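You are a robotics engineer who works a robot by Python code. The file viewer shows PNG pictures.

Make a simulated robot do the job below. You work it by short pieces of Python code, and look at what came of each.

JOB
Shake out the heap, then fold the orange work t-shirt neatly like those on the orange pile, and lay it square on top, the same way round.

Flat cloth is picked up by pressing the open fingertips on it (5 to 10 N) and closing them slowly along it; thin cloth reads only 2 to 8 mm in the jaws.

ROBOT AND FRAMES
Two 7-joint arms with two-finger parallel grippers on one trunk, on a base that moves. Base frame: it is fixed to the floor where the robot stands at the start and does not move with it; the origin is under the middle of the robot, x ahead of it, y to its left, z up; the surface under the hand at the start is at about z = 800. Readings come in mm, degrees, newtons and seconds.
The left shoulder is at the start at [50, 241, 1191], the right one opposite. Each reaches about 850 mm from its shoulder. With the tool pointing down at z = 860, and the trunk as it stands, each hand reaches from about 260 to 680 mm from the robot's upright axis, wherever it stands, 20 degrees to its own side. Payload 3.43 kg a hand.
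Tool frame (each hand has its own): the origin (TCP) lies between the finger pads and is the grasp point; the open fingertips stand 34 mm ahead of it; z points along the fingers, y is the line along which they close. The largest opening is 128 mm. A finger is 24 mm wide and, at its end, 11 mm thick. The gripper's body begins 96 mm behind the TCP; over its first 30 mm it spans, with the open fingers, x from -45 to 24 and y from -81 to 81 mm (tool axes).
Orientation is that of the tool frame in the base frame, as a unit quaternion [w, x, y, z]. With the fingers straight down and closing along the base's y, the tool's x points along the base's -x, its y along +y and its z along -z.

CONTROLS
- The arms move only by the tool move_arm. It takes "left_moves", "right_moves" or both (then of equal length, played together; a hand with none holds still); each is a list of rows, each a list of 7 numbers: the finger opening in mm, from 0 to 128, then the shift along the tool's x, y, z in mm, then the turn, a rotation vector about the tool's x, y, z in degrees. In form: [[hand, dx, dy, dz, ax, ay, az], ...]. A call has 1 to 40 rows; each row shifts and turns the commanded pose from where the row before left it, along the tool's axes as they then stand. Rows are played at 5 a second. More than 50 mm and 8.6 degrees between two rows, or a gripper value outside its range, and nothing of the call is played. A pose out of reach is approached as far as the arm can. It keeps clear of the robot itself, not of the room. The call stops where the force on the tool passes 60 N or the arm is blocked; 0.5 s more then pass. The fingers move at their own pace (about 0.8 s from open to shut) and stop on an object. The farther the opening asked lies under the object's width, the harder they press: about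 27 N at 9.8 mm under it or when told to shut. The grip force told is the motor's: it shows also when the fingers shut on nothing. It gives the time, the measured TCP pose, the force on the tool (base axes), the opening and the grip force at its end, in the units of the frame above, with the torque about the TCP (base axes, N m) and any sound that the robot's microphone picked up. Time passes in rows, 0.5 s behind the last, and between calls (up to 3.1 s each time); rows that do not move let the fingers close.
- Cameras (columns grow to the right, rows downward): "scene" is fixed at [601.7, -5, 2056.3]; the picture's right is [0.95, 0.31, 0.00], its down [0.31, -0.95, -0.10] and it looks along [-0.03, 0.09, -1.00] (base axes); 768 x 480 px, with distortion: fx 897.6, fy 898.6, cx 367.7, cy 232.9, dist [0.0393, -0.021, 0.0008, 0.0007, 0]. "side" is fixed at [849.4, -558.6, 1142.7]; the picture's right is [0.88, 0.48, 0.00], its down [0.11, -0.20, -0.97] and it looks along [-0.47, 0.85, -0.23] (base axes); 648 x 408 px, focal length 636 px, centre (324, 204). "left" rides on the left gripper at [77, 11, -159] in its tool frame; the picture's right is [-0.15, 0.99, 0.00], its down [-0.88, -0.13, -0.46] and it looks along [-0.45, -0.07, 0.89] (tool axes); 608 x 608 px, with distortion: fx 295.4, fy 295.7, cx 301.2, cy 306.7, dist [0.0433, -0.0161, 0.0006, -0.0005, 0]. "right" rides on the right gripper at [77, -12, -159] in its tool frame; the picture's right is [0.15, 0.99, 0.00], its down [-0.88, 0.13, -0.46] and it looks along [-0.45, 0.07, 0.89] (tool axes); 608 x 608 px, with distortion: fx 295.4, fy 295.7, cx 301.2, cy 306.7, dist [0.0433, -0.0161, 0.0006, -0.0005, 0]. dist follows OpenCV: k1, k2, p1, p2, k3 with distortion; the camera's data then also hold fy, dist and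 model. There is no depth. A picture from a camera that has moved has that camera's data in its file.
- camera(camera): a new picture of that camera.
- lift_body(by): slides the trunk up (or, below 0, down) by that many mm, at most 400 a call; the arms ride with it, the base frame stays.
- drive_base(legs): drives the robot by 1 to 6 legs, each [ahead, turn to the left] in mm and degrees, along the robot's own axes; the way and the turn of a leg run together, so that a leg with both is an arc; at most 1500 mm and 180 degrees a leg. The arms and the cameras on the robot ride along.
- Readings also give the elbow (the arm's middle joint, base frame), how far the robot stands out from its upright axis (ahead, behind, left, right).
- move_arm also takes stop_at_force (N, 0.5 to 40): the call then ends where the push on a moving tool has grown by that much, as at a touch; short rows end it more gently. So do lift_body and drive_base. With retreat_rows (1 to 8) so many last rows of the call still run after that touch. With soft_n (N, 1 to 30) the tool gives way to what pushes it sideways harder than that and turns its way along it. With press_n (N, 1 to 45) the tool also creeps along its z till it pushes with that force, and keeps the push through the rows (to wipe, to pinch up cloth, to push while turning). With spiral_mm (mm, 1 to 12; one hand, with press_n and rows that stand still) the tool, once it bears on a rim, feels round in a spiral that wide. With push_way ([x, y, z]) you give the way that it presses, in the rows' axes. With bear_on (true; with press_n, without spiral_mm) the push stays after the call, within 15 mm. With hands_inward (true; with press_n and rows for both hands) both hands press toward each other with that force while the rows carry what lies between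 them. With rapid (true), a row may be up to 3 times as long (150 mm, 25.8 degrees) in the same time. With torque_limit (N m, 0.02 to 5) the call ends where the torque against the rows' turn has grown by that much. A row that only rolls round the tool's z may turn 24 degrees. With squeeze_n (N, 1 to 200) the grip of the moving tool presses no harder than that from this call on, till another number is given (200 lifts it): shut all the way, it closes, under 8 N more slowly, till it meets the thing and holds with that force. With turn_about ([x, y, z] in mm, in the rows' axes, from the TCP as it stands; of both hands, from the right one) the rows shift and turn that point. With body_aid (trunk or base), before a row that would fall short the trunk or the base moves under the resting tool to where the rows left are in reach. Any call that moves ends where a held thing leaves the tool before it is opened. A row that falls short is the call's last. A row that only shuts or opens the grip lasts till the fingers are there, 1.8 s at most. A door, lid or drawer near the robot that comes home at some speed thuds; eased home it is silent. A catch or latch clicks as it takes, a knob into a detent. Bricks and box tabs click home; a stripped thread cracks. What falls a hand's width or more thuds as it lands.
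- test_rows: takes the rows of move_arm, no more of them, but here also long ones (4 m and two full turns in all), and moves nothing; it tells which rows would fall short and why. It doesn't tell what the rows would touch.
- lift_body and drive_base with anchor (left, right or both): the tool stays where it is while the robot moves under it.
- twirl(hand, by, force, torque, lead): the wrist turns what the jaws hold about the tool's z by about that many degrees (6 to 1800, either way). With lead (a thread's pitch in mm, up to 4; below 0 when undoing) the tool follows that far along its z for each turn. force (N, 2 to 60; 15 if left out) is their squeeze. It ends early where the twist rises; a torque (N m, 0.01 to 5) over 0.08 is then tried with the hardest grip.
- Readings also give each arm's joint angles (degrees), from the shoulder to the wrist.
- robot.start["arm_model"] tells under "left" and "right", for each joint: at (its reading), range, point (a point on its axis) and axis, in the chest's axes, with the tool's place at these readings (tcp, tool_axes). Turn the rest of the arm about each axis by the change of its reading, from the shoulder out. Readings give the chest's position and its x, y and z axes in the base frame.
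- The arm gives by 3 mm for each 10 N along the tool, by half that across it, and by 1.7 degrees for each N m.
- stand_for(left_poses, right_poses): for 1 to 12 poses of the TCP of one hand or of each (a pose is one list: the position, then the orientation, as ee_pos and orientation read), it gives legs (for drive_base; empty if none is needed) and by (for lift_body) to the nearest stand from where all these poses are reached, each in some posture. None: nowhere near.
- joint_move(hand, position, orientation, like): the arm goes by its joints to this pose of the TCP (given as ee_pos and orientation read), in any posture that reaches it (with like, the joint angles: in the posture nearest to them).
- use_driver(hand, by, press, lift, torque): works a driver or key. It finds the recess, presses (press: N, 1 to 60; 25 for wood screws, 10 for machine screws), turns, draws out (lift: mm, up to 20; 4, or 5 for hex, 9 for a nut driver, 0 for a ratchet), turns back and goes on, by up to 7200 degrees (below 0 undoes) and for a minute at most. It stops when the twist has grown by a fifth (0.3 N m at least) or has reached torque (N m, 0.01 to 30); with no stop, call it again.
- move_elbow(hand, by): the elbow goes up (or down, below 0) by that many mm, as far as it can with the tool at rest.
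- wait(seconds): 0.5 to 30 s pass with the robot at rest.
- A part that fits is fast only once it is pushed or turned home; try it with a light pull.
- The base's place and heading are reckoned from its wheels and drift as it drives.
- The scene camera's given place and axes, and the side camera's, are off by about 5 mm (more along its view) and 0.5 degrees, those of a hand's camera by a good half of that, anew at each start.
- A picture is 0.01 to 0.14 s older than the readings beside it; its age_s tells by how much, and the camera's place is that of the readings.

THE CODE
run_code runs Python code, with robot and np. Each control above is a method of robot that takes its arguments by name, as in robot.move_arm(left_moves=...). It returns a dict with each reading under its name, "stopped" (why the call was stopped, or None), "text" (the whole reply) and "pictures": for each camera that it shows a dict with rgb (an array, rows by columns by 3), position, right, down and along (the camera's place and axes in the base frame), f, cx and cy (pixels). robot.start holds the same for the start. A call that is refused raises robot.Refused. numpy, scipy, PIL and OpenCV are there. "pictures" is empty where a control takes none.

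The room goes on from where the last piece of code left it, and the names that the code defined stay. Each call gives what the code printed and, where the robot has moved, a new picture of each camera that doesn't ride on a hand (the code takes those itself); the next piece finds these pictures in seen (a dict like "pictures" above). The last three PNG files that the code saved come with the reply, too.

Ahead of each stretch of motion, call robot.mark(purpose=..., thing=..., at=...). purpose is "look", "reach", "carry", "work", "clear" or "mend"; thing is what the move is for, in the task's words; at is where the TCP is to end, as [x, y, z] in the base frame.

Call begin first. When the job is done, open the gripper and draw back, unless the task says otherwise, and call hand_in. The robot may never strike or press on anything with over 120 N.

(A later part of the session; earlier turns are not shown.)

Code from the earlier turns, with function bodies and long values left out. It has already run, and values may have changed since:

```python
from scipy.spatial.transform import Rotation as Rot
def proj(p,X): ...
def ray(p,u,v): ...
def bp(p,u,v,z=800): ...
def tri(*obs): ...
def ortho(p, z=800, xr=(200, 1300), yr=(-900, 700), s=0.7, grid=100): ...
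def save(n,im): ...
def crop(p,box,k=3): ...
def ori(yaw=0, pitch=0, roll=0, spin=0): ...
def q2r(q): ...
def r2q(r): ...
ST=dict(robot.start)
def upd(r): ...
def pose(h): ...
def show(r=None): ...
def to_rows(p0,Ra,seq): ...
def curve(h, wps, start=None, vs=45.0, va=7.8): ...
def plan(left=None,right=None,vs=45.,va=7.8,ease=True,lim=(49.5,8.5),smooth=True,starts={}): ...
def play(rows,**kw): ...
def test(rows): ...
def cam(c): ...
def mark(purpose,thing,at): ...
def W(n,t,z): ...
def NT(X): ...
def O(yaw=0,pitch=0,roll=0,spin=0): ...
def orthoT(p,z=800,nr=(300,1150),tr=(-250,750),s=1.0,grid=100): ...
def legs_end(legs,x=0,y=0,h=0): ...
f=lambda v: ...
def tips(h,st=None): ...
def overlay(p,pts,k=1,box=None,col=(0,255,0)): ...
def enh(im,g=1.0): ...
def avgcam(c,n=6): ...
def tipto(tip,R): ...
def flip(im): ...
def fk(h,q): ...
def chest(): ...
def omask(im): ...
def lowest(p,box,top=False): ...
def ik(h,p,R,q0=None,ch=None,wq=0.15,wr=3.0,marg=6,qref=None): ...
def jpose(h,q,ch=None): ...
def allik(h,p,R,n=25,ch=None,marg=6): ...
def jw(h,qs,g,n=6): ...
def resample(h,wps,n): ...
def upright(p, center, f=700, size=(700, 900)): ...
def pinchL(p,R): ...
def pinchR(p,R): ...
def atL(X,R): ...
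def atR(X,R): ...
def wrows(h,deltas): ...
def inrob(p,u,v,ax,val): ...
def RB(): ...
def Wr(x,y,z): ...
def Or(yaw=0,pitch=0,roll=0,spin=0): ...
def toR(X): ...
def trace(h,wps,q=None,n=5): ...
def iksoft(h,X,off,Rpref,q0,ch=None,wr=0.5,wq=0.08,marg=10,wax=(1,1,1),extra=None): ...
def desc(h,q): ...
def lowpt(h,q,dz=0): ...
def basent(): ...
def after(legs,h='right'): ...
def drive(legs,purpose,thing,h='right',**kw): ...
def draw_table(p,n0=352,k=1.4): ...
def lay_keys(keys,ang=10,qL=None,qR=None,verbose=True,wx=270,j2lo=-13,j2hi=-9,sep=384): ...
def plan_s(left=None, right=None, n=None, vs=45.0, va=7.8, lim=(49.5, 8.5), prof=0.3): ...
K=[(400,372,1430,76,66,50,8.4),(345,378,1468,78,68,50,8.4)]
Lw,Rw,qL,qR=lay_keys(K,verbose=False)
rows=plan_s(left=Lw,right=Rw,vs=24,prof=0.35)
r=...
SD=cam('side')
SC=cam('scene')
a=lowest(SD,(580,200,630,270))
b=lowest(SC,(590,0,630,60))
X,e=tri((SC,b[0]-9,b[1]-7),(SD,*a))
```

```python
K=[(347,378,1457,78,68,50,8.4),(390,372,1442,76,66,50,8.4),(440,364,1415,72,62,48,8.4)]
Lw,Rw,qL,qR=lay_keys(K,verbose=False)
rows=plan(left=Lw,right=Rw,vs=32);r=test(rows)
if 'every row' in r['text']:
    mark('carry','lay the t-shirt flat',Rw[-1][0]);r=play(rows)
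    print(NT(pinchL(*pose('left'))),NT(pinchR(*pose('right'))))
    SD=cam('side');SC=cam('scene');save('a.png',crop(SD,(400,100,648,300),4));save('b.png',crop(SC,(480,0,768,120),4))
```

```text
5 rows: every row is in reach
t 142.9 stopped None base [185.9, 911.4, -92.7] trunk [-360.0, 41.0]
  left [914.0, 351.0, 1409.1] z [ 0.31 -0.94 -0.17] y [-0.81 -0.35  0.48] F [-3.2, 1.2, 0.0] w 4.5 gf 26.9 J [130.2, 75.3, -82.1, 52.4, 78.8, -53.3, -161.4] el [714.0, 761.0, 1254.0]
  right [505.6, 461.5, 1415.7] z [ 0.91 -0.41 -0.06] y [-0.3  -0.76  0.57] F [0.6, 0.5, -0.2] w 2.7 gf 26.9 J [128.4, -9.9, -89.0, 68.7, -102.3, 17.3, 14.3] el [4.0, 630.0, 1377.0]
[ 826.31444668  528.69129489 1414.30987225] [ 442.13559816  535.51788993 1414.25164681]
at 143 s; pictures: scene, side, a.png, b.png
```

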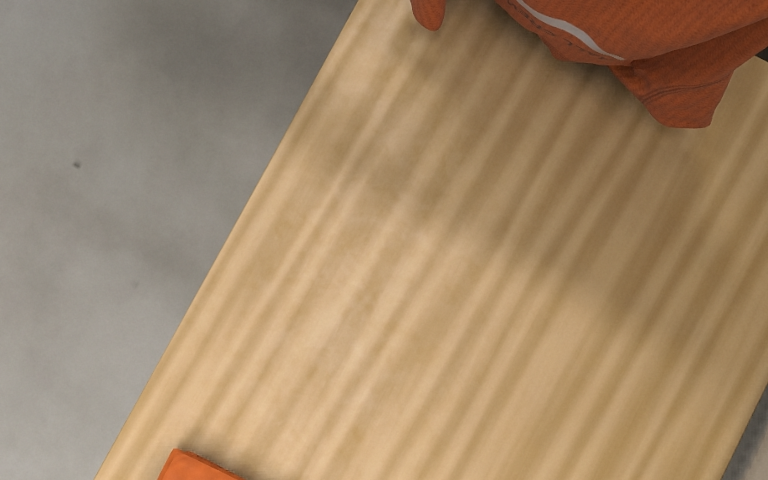

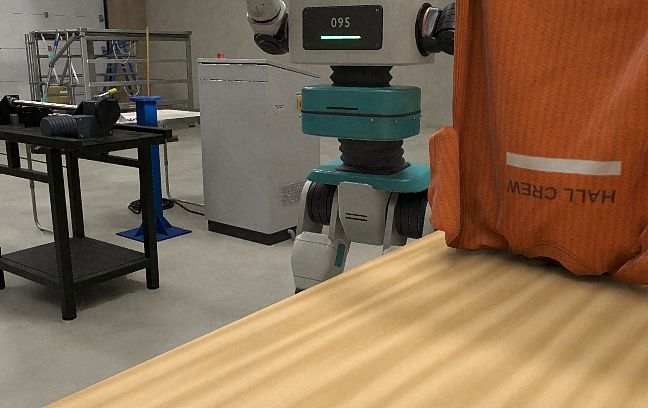

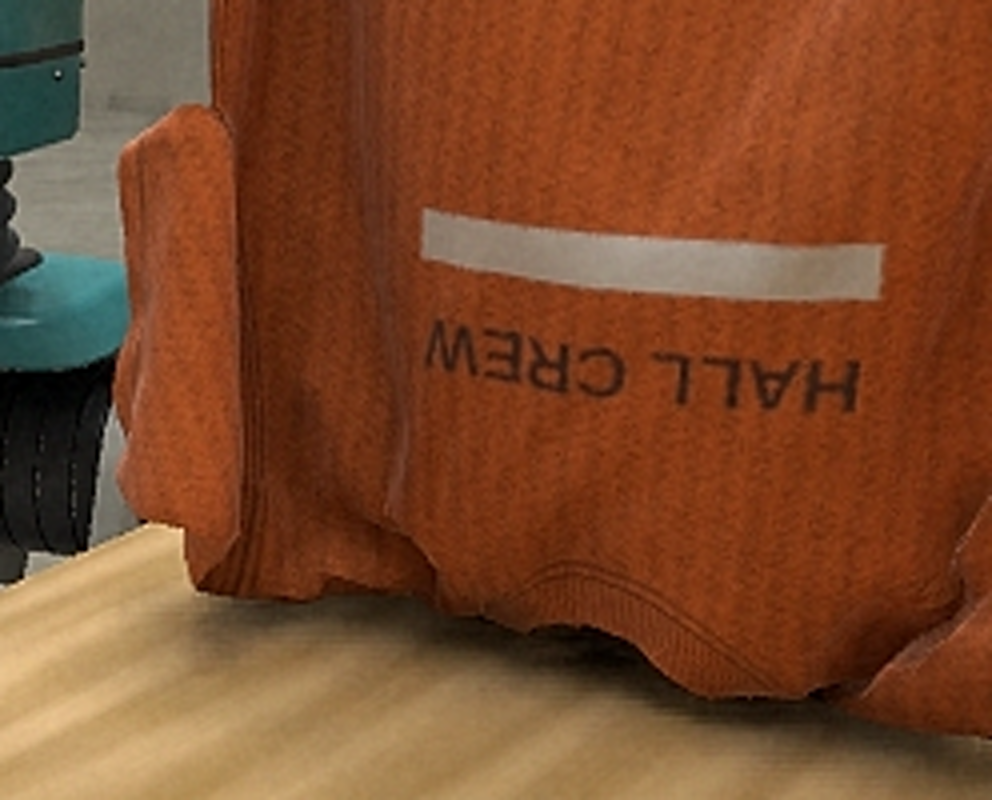

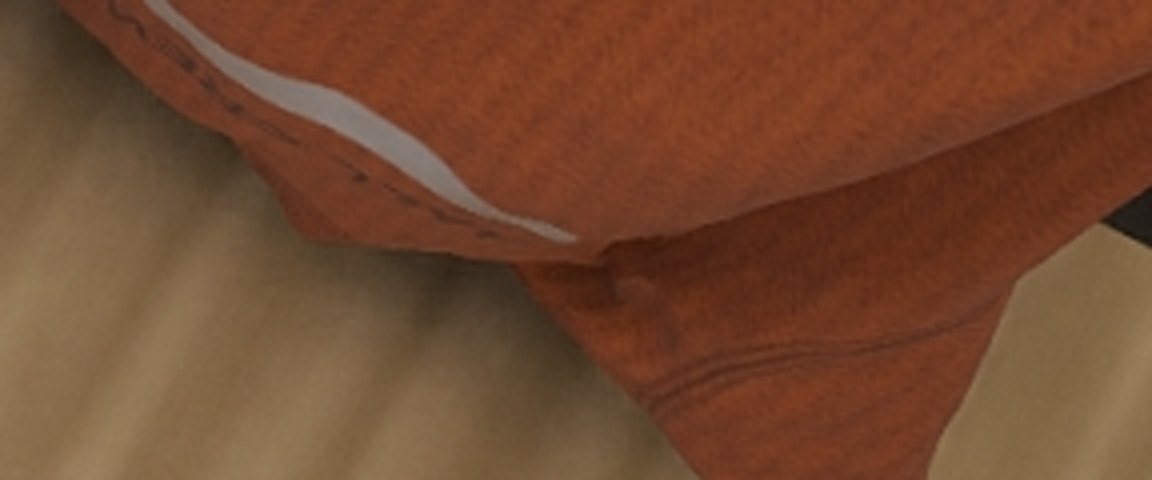

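```python
def stroke(x,z,n_true,vs=35,sep=384,verbose=False):
    # near pinch: x ahead, at odometry n = n_true, height z
    b=basent();hh=np.radians(b[2]);lat=(n_true-b[0]-x*np.cos(hh))/(-np.sin(hh))
    pl=np.interp(z,[830,950,1100,1290,1470],[15,25,42,60,78]);pr=np.interp(z,[830,950,1100,1290,1470],[12,22,35,52,68])
    Lw,Rw,_,_=lay_keys([(x,lat,z,pl,pr,46,b[2]+91.1)],verbose=verbose,sep=sep)
    rows=plan(left=Lw,right=Rw,vs=vs);r=robot.test_rows(**rows)
    if 'every row' not in r['text']: print(r['text']);raise Exception('short')
    mark('carry','lay the t-shirt flat',Rw[-1][0]);r=play(rows)
    print('pinch',NT(pinchL(*pose('left'))).round(),NT(pinchR(*pose('right'))).round());return r
r=drive([[65,0]],'carry','lay the t-shirt flat')
SD1=cam('side');SC1=cam('scene')
r=stroke(435,1350,446)
SD=cam('side');SC=cam('scene');save('a.png',np.hstack([crop(x,(380,100,648,320),3) for x in(SD1,SD)]));save('b.png',np.vstack([crop(x,(380,0,768,170),3) for x in(SC1,SC)]))
```

```text
t 144.3 stopped None base [183.7, 844.3, -92.7] trunk [-360.0, 41.0]
  left [911.3, 286.0, 1409.0] z [ 0.31 -0.94 -0.18] y [-0.81 -0.35  0.47] F [-4.0, 0.7, -1.2] w 4.5 gf 27.4 J [130.3, 75.0, -82.0, 52.0, 78.9, -53.6, -161.7] el [711.0, 696.0, 1255.0]
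  right [503.3, 396.9, 1415.4] z [ 0.91 -0.41 -0.06] y [-0.3  -0.76  0.57] F [1.3, -0.6, -1.9] w 2.7 gf 27.2 J [128.5, -9.9, -89.0, 68.7, -102.3, 17.3, 14.3] el [1.0, 566.0, 1377.0]
base n,t,h [ 36.1 863.3 -82.8]
t 145.6 stopped None base [183.7, 844.0, -92.7] trunk [-360.0, 41.0]
  left [905.7, 293.3, 1340.5] z [ 0.28 -0.91 -0.3 ] y [-0.81 -0.39  0.44] F [-3.0, 1.4, 0.1] w 4.5 gf 27.0 J [125.2, 81.2, -82.5, 59.7, 80.1, -56.8, -160.7] el [721.0, 716.0, 1230.0]
  right [499.4, 404.2, 1355.9] z [ 0.86 -0.44 -0.24] y [-0.26 -0.79  0.55] F [1.2, 0.8, 0.8] w 2.7 gf 27.6 J [128.8, -10.2, -90.3, 73.0, -97.7, 26.0, 13.5] el [2.0, 567.0, 1378.0]
pinch [ 829.  470. 1350.] [ 445.  477. 1350.]
at 146 s; pictures: scene, side, a.png, b.png
```

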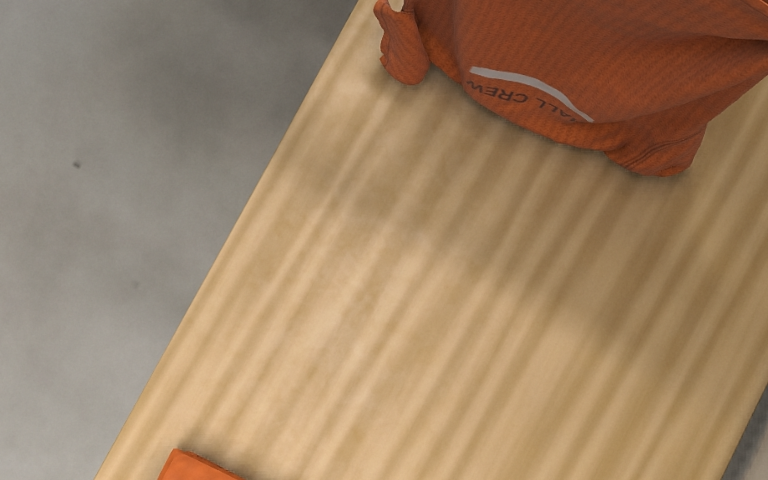

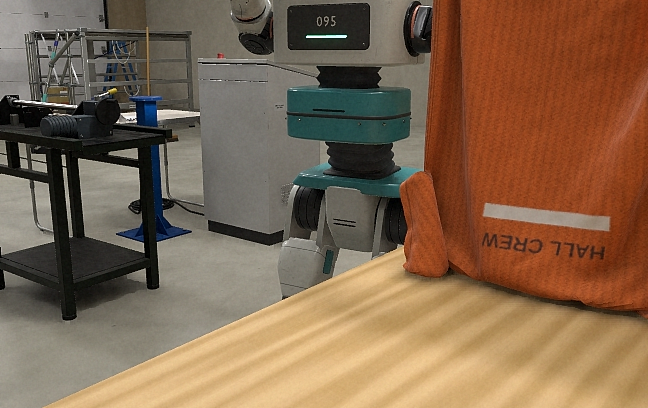

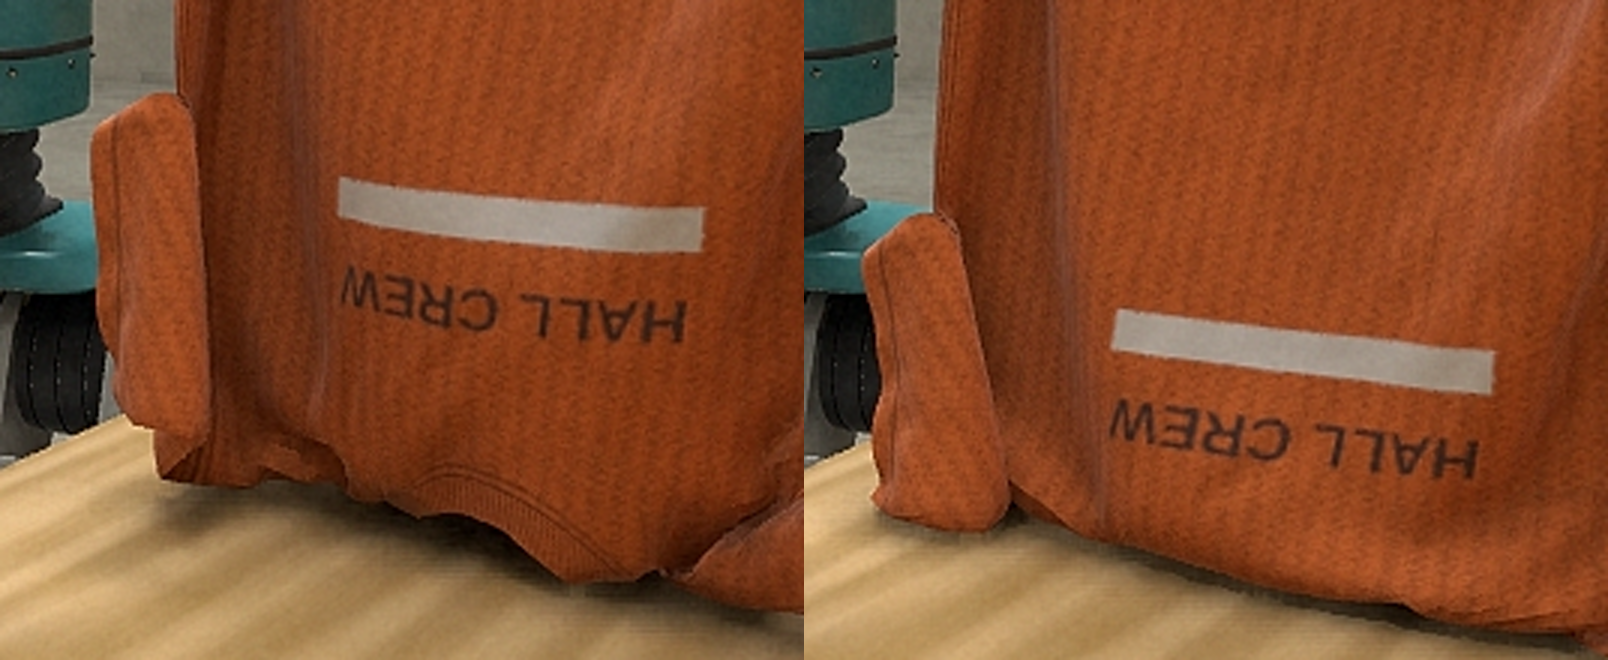

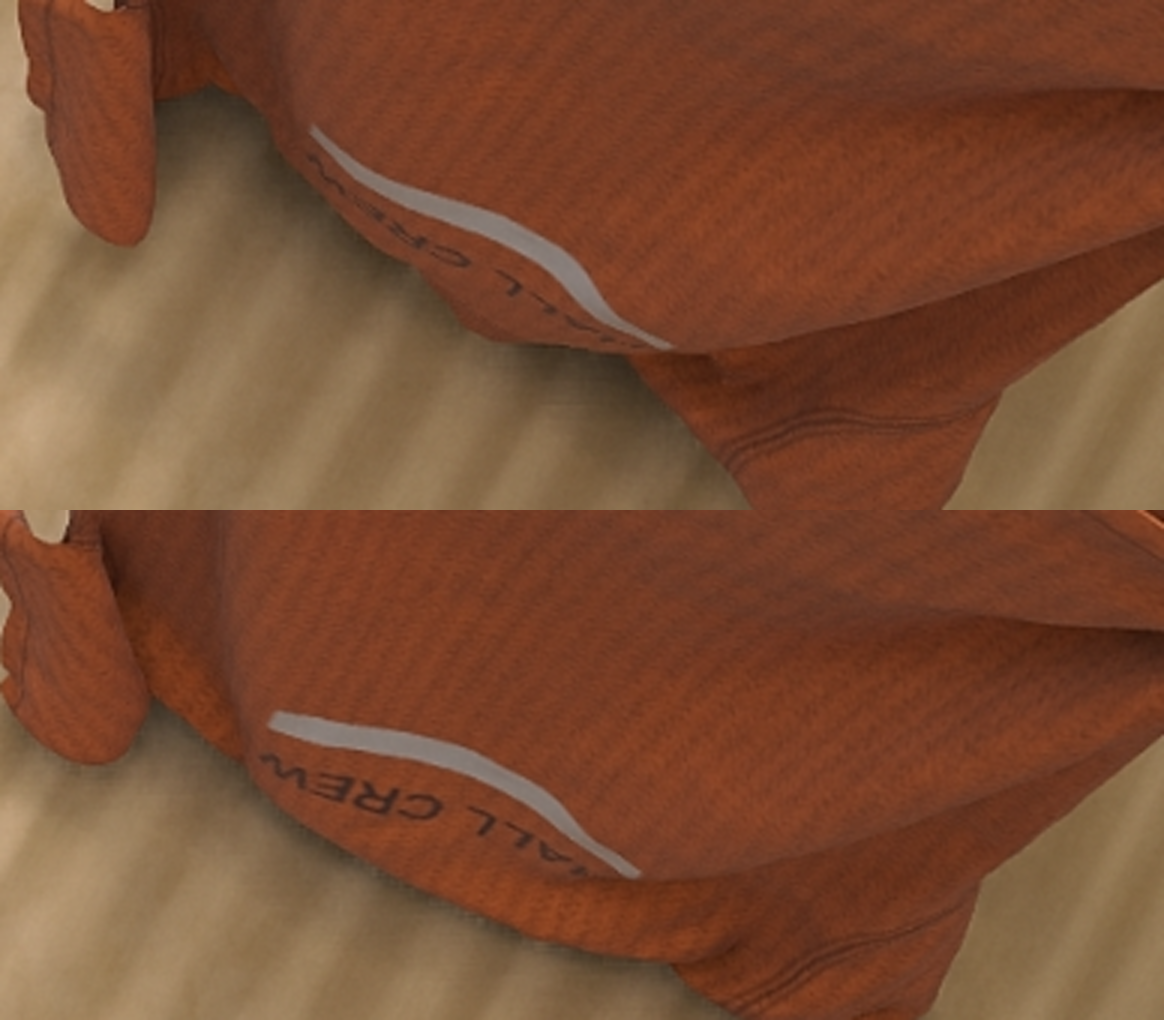

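```python
r=drive([[115,0]],'carry','lay the t-shirt flat')
SD1=cam('side');SC1=cam('scene')
r=stroke(435,1215,447)
SD=cam('side');SC=cam('scene');save('a.png',np.hstack([crop(x,(340,100,648,340),2.6) for x in(SD1,SD)]));save('b.png',np.vstack([crop(x,(330,0,768,230),2.5) for x in(SC1,SC)]))
```

```text
t 147.4 stopped None base [175.6, 731.6, -92.7] trunk [-360.0, 41.0]
  left [900.6, 181.9, 1341.7] z [ 0.27 -0.91 -0.31] y [-0.81 -0.39  0.44] F [-2.8, 1.2, -1.1] w 4.5 gf 27.4 J [125.4, 80.9, -82.4, 59.3, 80.2, -57.4, -160.9] el [716.0, 603.0, 1231.0]
  right [494.5, 292.4, 1356.1] z [ 0.86 -0.44 -0.24] y [-0.26 -0.79  0.55] F [1.1, 0.6, -2.4] w 2.7 gf 27.4 J [128.9, -10.1, -90.4, 73.1, -98.0, 25.9, 13.7] el [-3.0, 455.0, 1379.0]
base n,t,h [ 47.5 750.9 -82.8]
t 149.2 stopped None base [175.6, 731.3, -92.7] trunk [-360.0, 41.0]
  left [889.6, 185.1, 1198.0] z [ 0.26 -0.8  -0.54] y [-0.84 -0.46  0.28] F [-2.2, 0.5, -1.2] w 4.5 gf 27.0 J [112.9, 87.8, -86.7, 68.9, 81.1, -57.2, -161.0] el [723.0, 628.0, 1203.0]
  right [486.3, 291.3, 1226.1] z [ 0.78 -0.41 -0.47] y [-0.18 -0.87  0.45] F [0.0, -0.4, 1.5] w 2.7 gf 26.7 J [123.1, -11.7, -96.3, 77.9, -94.2, 30.6, 14.1] el [5.0, 437.0, 1351.0]
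pinch [ 833.  357. 1214.] [ 449.  364. 1215.]
at 149 s; pictures: scene, side, a.png, b.png
```

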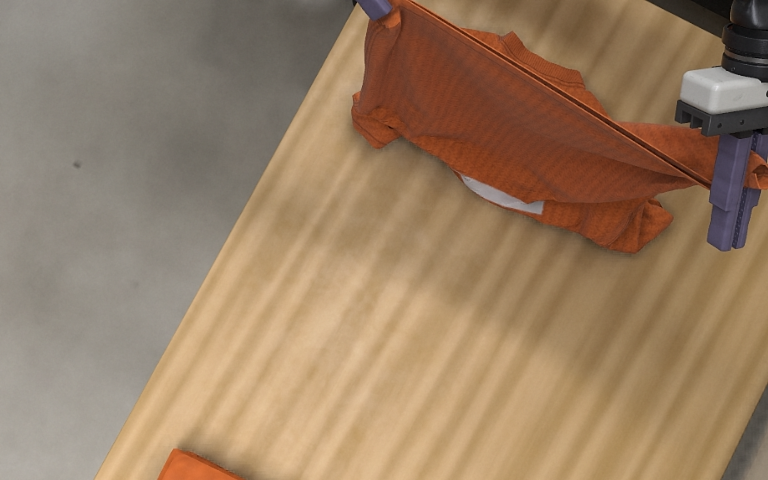

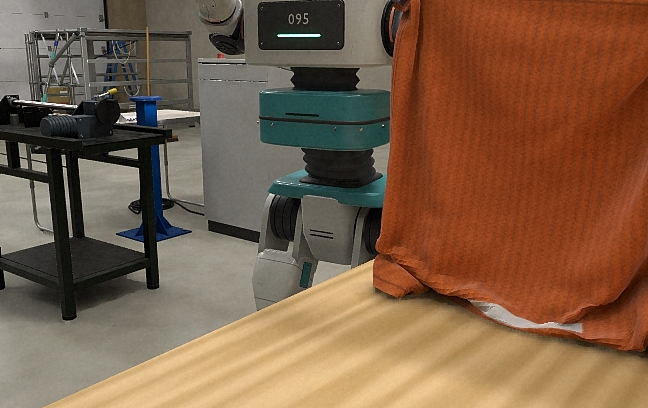

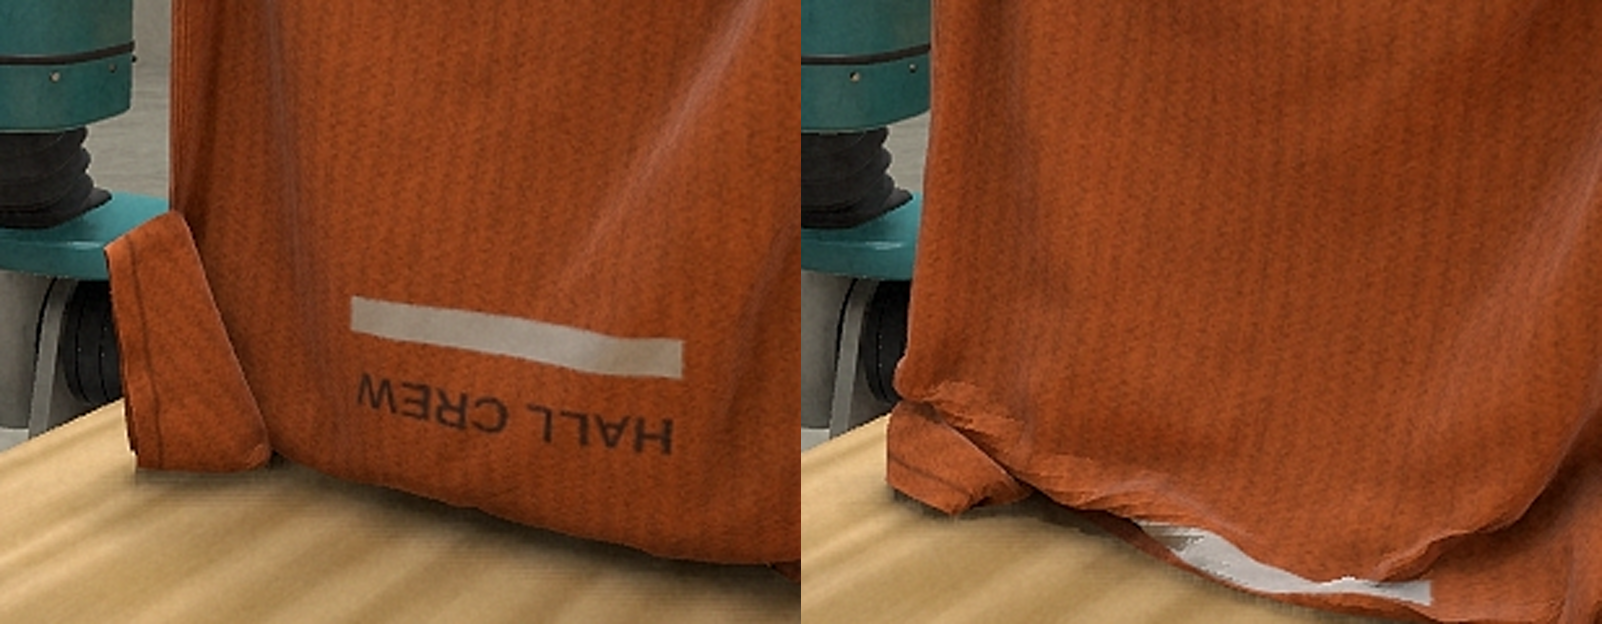

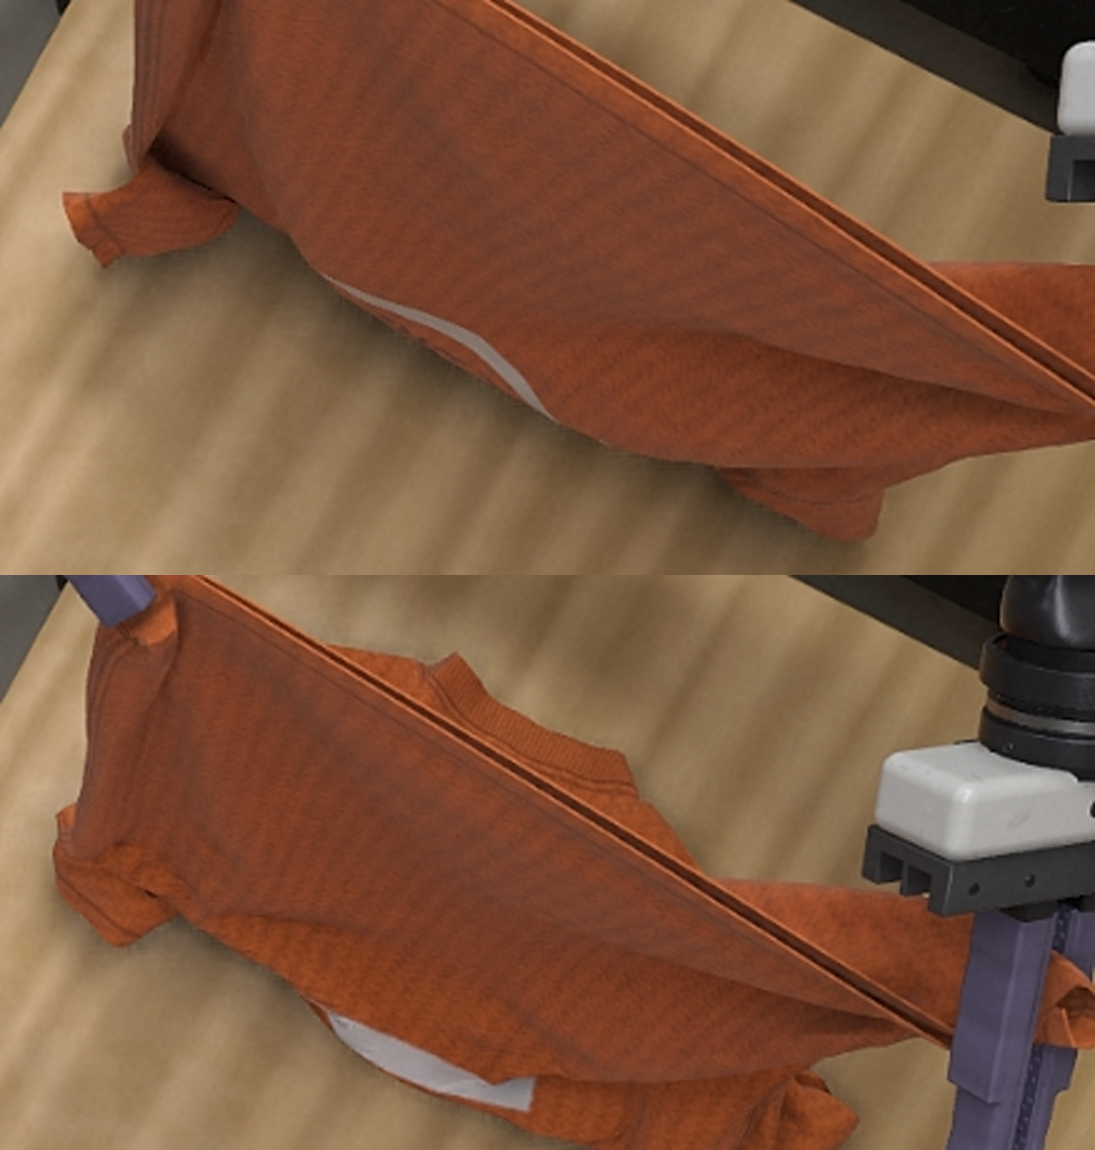

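```python
print('collar',NT(bp(SC,513-10,32-8)).round(),NT(bp(SC,581-10,71-8)).round())
r=drive([[140,0]],'carry','lay the t-shirt flat')
SD1=cam('side');SC1=cam('scene')
r=stroke(432,1060,447)
SD=cam('side');SC=cam('scene');save('b.png',np.vstack([crop(x,(280,0,768,330),1.8) for x in(SC1,SC)]))
```

```text
collar [567. 561. 800.] [679. 556. 800.]
t 150.9 stopped None base [170.8, 593.2, -92.4] trunk [-361.0, 40.0]
  left [882.8, 46.6, 1198.6] z [ 0.26 -0.8  -0.54] y [-0.84 -0.46  0.28] F [-1.7, -0.6, -1.4] w 4.5 gf 27.2 J [113.0, 87.8, -86.7, 68.8, 81.2, -57.2, -161.1] el [716.0, 490.0, 1203.0]
  right [478.7, 153.3, 1225.5] z [ 0.78 -0.41 -0.47] y [-0.18 -0.87  0.45] F [0.0, 1.3, 0.7] w 2.7 gf 27.1 J [123.0, -11.6, -96.3, 78.0, -94.3, 30.5, 14.2] el [-3.0, 300.0, 1351.0]
base n,t,h [ 66.5 613.7 -82.5]
t 152.9 stopped None base [170.8, 592.7, -92.4] trunk [-361.0, 40.0]
  left [861.4, 54.5, 1038.3] z [ 0.25 -0.63 -0.74] y [-0.89 -0.46  0.08] F [-2.3, 0.2, 0.0] w 4.5 gf 26.3 J [98.3, 88.5, -94.3, 73.3, 81.0, -51.8, -161.0] el [717.0, 491.0, 1192.0]
  right [461.7, 155.9, 1076.0] z [ 0.67 -0.33 -0.66] y [-0.14 -0.93  0.33] F [1.9, 0.4, 2.1] w 2.7 gf 26.9 J [113.6, -15.2, -105.2, 78.9, -92.8, 32.2, 14.4] el [15.0, 279.0, 1302.0]
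pinch [ 829.  219. 1060.] [ 445.  228. 1060.]
at 153 s; pictures: scene, side, b.png
```

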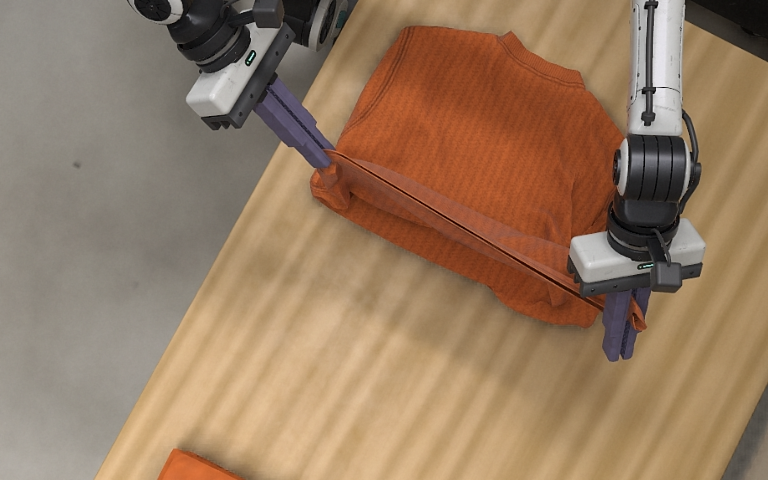

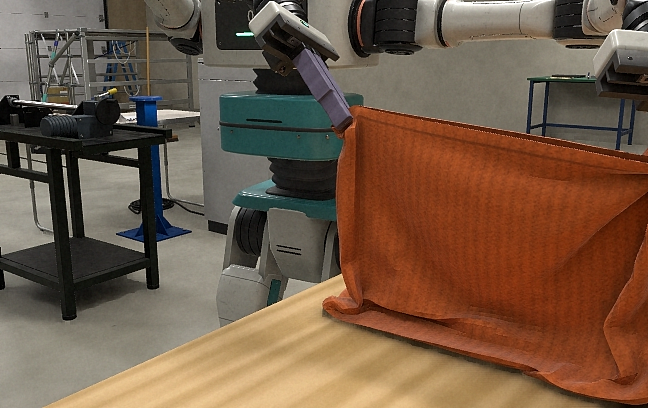

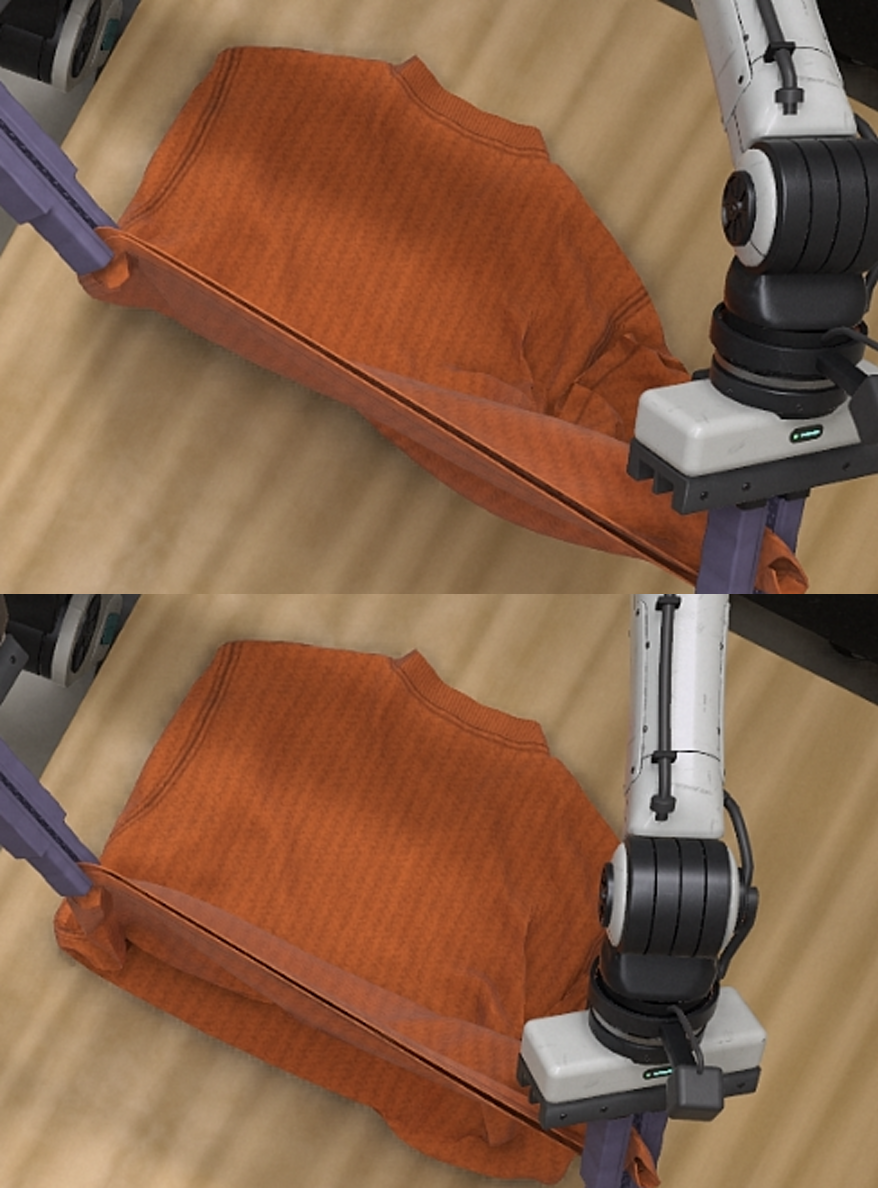

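```python
r=drive([[175,0]],'carry','lay the t-shirt flat')
SC1=cam('scene')
r=stroke(428,905,447)
SC=cam('scene');save('b.png',np.vstack([crop(x,(200,0,768,420),1.4) for x in(SC1,SC)]))
```

```text
t 155.1 stopped None base [164.9, 409.8, -92.6] trunk [-361.0, 40.0]
  left [852.2, -128.6, 1037.1] z [ 0.26 -0.62 -0.74] y [-0.89 -0.45  0.08] F [-1.1, 0.5, -0.7] w 4.5 gf 27.1 J [98.3, 88.3, -94.3, 73.3, 80.6, -52.1, -160.9] el [708.0, 309.0, 1192.0]
  right [452.4, -27.7, 1075.2] z [ 0.67 -0.32 -0.67] y [-0.13 -0.94  0.32] F [1.0, -0.2, -0.9] w 2.7 gf 26.4 J [103.7, -13.4, -95.5, 78.2, -101.4, 41.9, 10.4] el [-3.0, 83.0, 1258.0]
base n,t,h [ 92.1 432.  -82.7]
t 156.9 stopped None base [165.0, 410.0, -92.6] trunk [-361.0, 40.0]
  left [828.9, -113.9, 879.6] z [ 0.26 -0.42 -0.87] y [-0.92 -0.38 -0.1 ] F [-1.1, -0.6, -0.5] w 4.5 gf 26.9 J [82.1, 79.3, -101.1, 67.5, 80.8, -45.1, -160.9] el [698.0, 264.0, 1175.0]
  right [430.6, -22.2, 924.3] z [ 0.59 -0.24 -0.77] y [-0.11 -0.97  0.22] F [0.9, -0.6, 2.3] w 2.7 gf 26.7 J [89.7, -15.1, -105.8, 73.7, -104.3, 38.1, 8.4] el [4.0, 78.0, 1183.0]
pinch [826.  41. 906.] [443.  49. 906.]
at 157 s; pictures: scene, side, b.png
```

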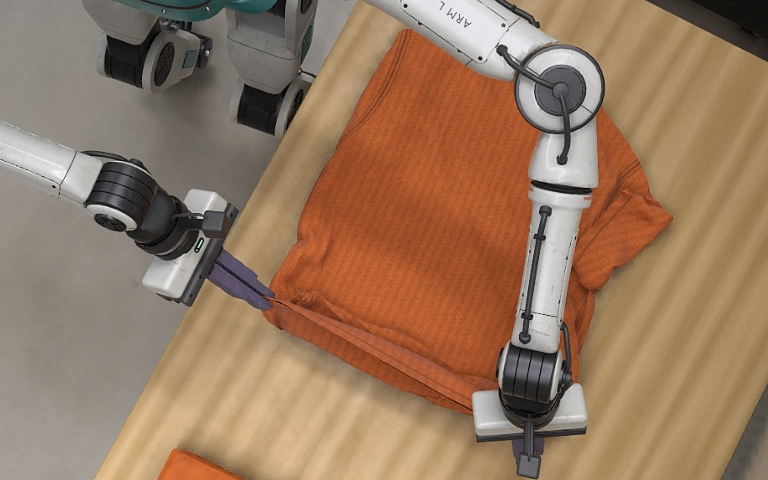

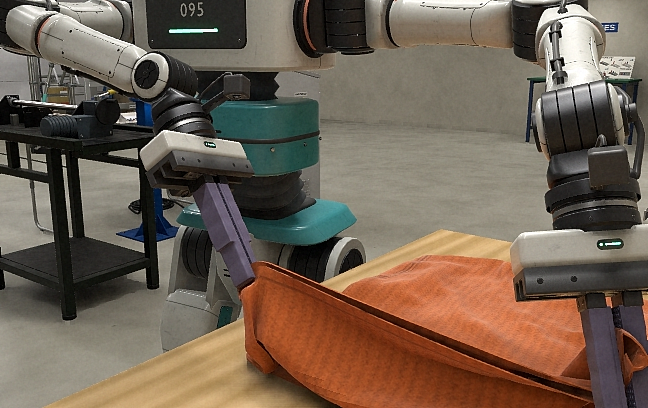

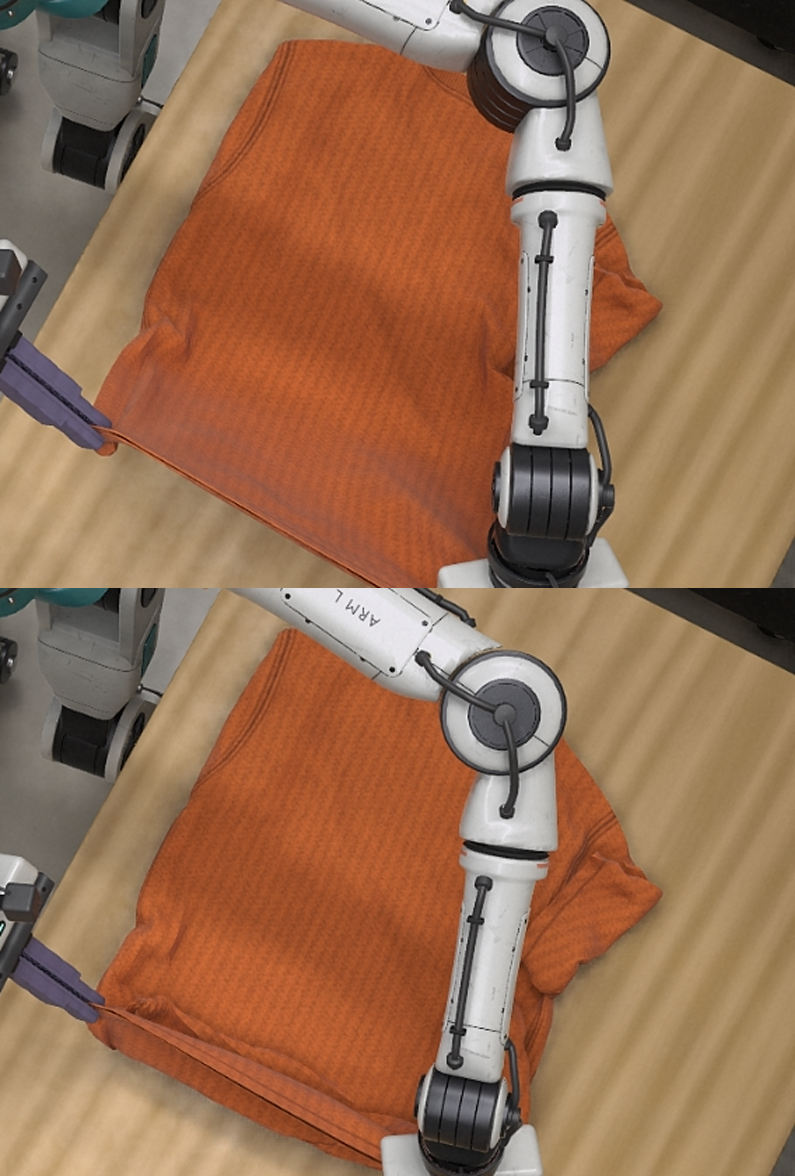

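```python
r=drive([[122,0]],'carry','lay the t-shirt flat')
b=basent();hh=np.radians(b[2]);x=438;lat=(440-b[0]-x*np.cos(hh))/(-np.sin(hh));an=np.radians(b[2]+91.1)
qL,e=iksoft('left',Wr(x+380*np.sin(an),lat+380*np.cos(an),876),(0,0,-30),Or(-10,5,0,160),ST['left_joint angles'],marg=10)
qR,e2=iksoft('right',Wr(x,lat,826),(0,0,24),Or(50,15,0,150),ST['right_joint angles'],marg=7,wax=(1.5,1.5,.6),extra=lambda q,pp,RR,pts: np.array([8*max(0,-13-q[1])]))
print(desc('left',qL),desc('right',qR),e,e2)
rows=plan(left=[jpose('left',qL)+(0,)],right=[jpose('right',qR)+(0,)],vs=25);r=test(rows)
if 'every row' in r['text']:
    mark('carry','lay the t-shirt flat',jpose('right',qR)[0]);r=play(rows)
    print('pinch',NT(pinchL(*pose('left'))).round(),NT(pinchR(*pose('right'))).round())
    PL=cam('left');PR=cam('right');save('a.png',np.hstack([crop(x,(0,0,608,420),1.4) for x in(PL,PR)]))
```

```text
t 158.5 stopped None base [151.8, 295.0, -92.6] trunk [-361.0, 40.0]
  left [823.3, -233.4, 880.0] z [ 0.26 -0.42 -0.87] y [-0.92 -0.38 -0.1 ] F [-1.4, -0.5, -1.6] w 4.5 gf 27.3 J [82.1, 79.4, -101.1, 67.5, 80.8, -45.1, -160.9] el [692.0, 145.0, 1175.0]
  right [425.1, -141.9, 924.6] z [ 0.59 -0.24 -0.77] y [-0.11 -0.97  0.22] F [0.8, -1.4, -1.2] w 2.7 gf 26.7 J [89.8, -15.1, -105.7, 73.8, -104.2, 38.2, 8.4] el [-2.0, -42.0, 1183.0]
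base n,t,h [ 98.9 316.7 -82.7]
q[86, 68, -111, 58, 85, -54, -162] z[ 0.2   0.3  -0.93] x[0.89 0.33 0.3 ] el[ 182.  522. 1173.] wr[ 452.  603. 1069.] q[66, -13, -92, 67, -123, 49, 4] z[ 0.21  0.56 -0.8 ] x[0.08 0.81 0.59] el[ 322. -150. 1069.] wr[ 383.  142. 1034.] 0.008880443529215286 0.0388543805653121
5 rows: every row is in reach
t 160.1 stopped None base [151.7, 294.5, -92.6] trunk [-361.0, 40.0]
  left [805.4, -235.8, 848.2] z [ 0.29 -0.21 -0.93] y [-0.91 -0.36 -0.2 ] F [0.5, -0.2, 0.2] w 4.5 gf 27.3 J [80.8, 68.5, -102.2, 57.2, 81.4, -56.5, -162.2] el [670.0, 91.0, 1165.0]
  right [410.3, -150.8, 845.3] z [ 0.55 -0.24 -0.8 ] y [-0.24 -0.96  0.13] F [0.5, -0.1, 1.5] w 2.7 gf 27.6 J [80.8, -16.2, -110.4, 67.0, -108.1, 35.6, 14.4] el [4.0, -37.0, 1136.0]
pinch [824. -89. 876.] [444. -82. 826.]
at 160 s; pictures: scene, side, a.png
```

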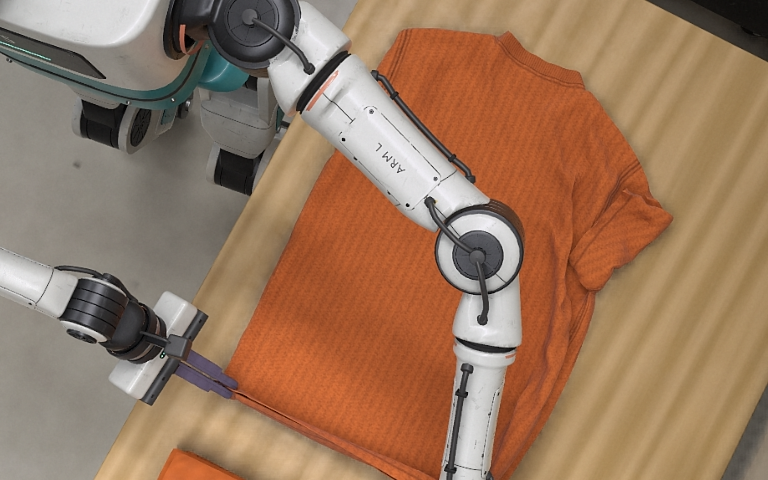

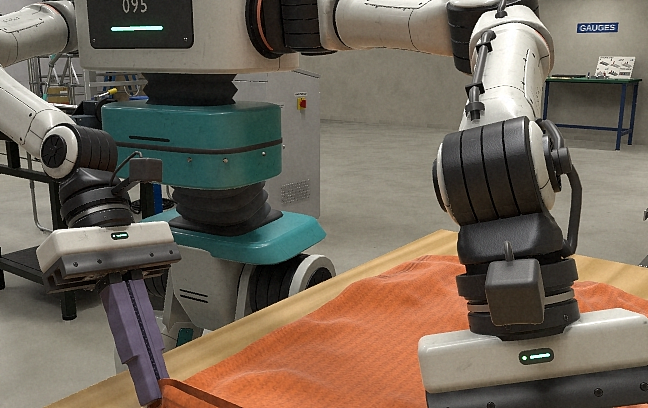

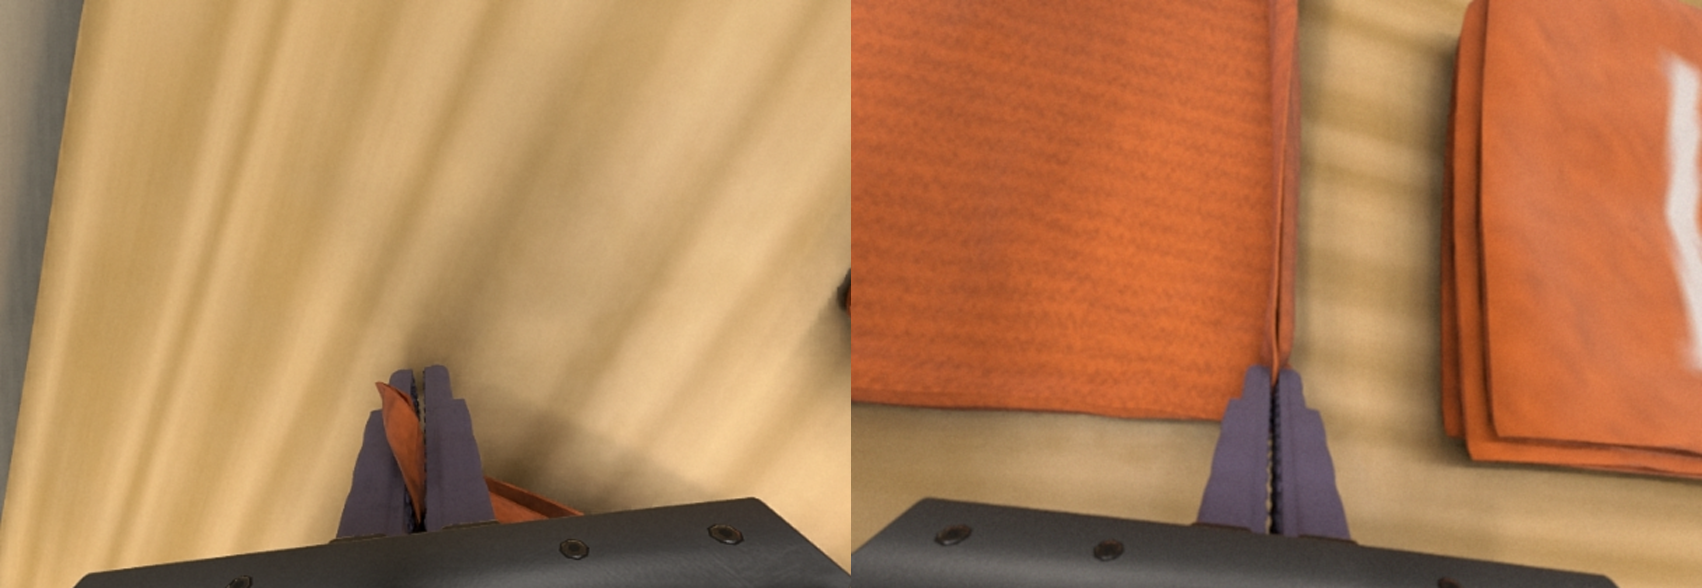

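```python
pL,RL=pose('left');pR,RR=pose('right')
def ikp(h,X,Rp,q=None,**k):
    q,e=iksoft(h,X,(0,0,0),Rp,ST[h+'_joint angles'] if q is None else q,**k);return jpose(h,q),q
(a1,A1),q1=ikp('left',pL+W(62,-15,-2),RL,marg=9)
(a2,A2),q2=ikp('left',pL+W(45,10,110),RL*Rot.from_euler('z',-25,degrees=True),q1,marg=9)
rows=plan(left=[(pL+W(3,0,0),RL,26),(a1,A1,26),(a2,A2,26)],right=[(pR,RR,0),(pR,RR,0),(pR+W(-3,-18,2),RR,30)],vs=30)
rows={k:[[26 if k[0]=='l' else 0,0,0,0,0,0,0]]+v for k,v in rows.items()}
print(np.round(rows['right_moves'],1))
r=test(rows)
if 'every row' in r['text']:
    mark('clear','the orange work t-shirt',a2);r=play(rows)
    PL=cam('left');PR=cam('right');save('a.png',np.hstack([crop(x,(0,0,608,420),1.4) for x in(PL,PR)]))
```

```text
[[ 0.   0.   0.   0.   0.   0.   0. ]
 [ 0.   0.   0.   0.   0.   0.   0. ]
 [ 0.   0.   0.   0.   0.   0.   0. ]
 [30.  -0.   0.3 -0.   0.   0.   0. ]
 [30.  -0.2  2.7 -0.1  0.   0.   0. ]
 [30.  -0.4  5.1 -0.2  0.   0.   0. ]
 [30.  -0.6  6.8 -0.3  0.   0.   0. ]
 [30.  -0.3  3.4 -0.1  0.   0.   0. ]]
8 rows: every row is in reach
t 163.3 stopped None base [151.7, 294.5, -92.6] trunk [-361.0, 40.0]
  left [851.5, -233.2, 958.3] z [ 0.27 -0.22 -0.94] y [-0.71 -0.7  -0.04] F [1.0, 0.0, -0.1] w 26.5 gf 0.1 J [92.9, 70.1, -97.6, 49.3, 82.1, -70.0, -151.7] el [673.0, 96.0, 1194.0]
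  right [404.2, -168.0, 847.3] z [ 0.55 -0.24 -0.8 ] y [-0.24 -0.96  0.13] F [2.3, 0.4, 0.2] w 29.7 gf 0.1 J [80.4, -15.5, -109.5, 64.4, -104.5, 35.4, 8.7] el [-0.0, -37.0, 1135.0]
at 163 s; pictures: scene, side, a.png
```

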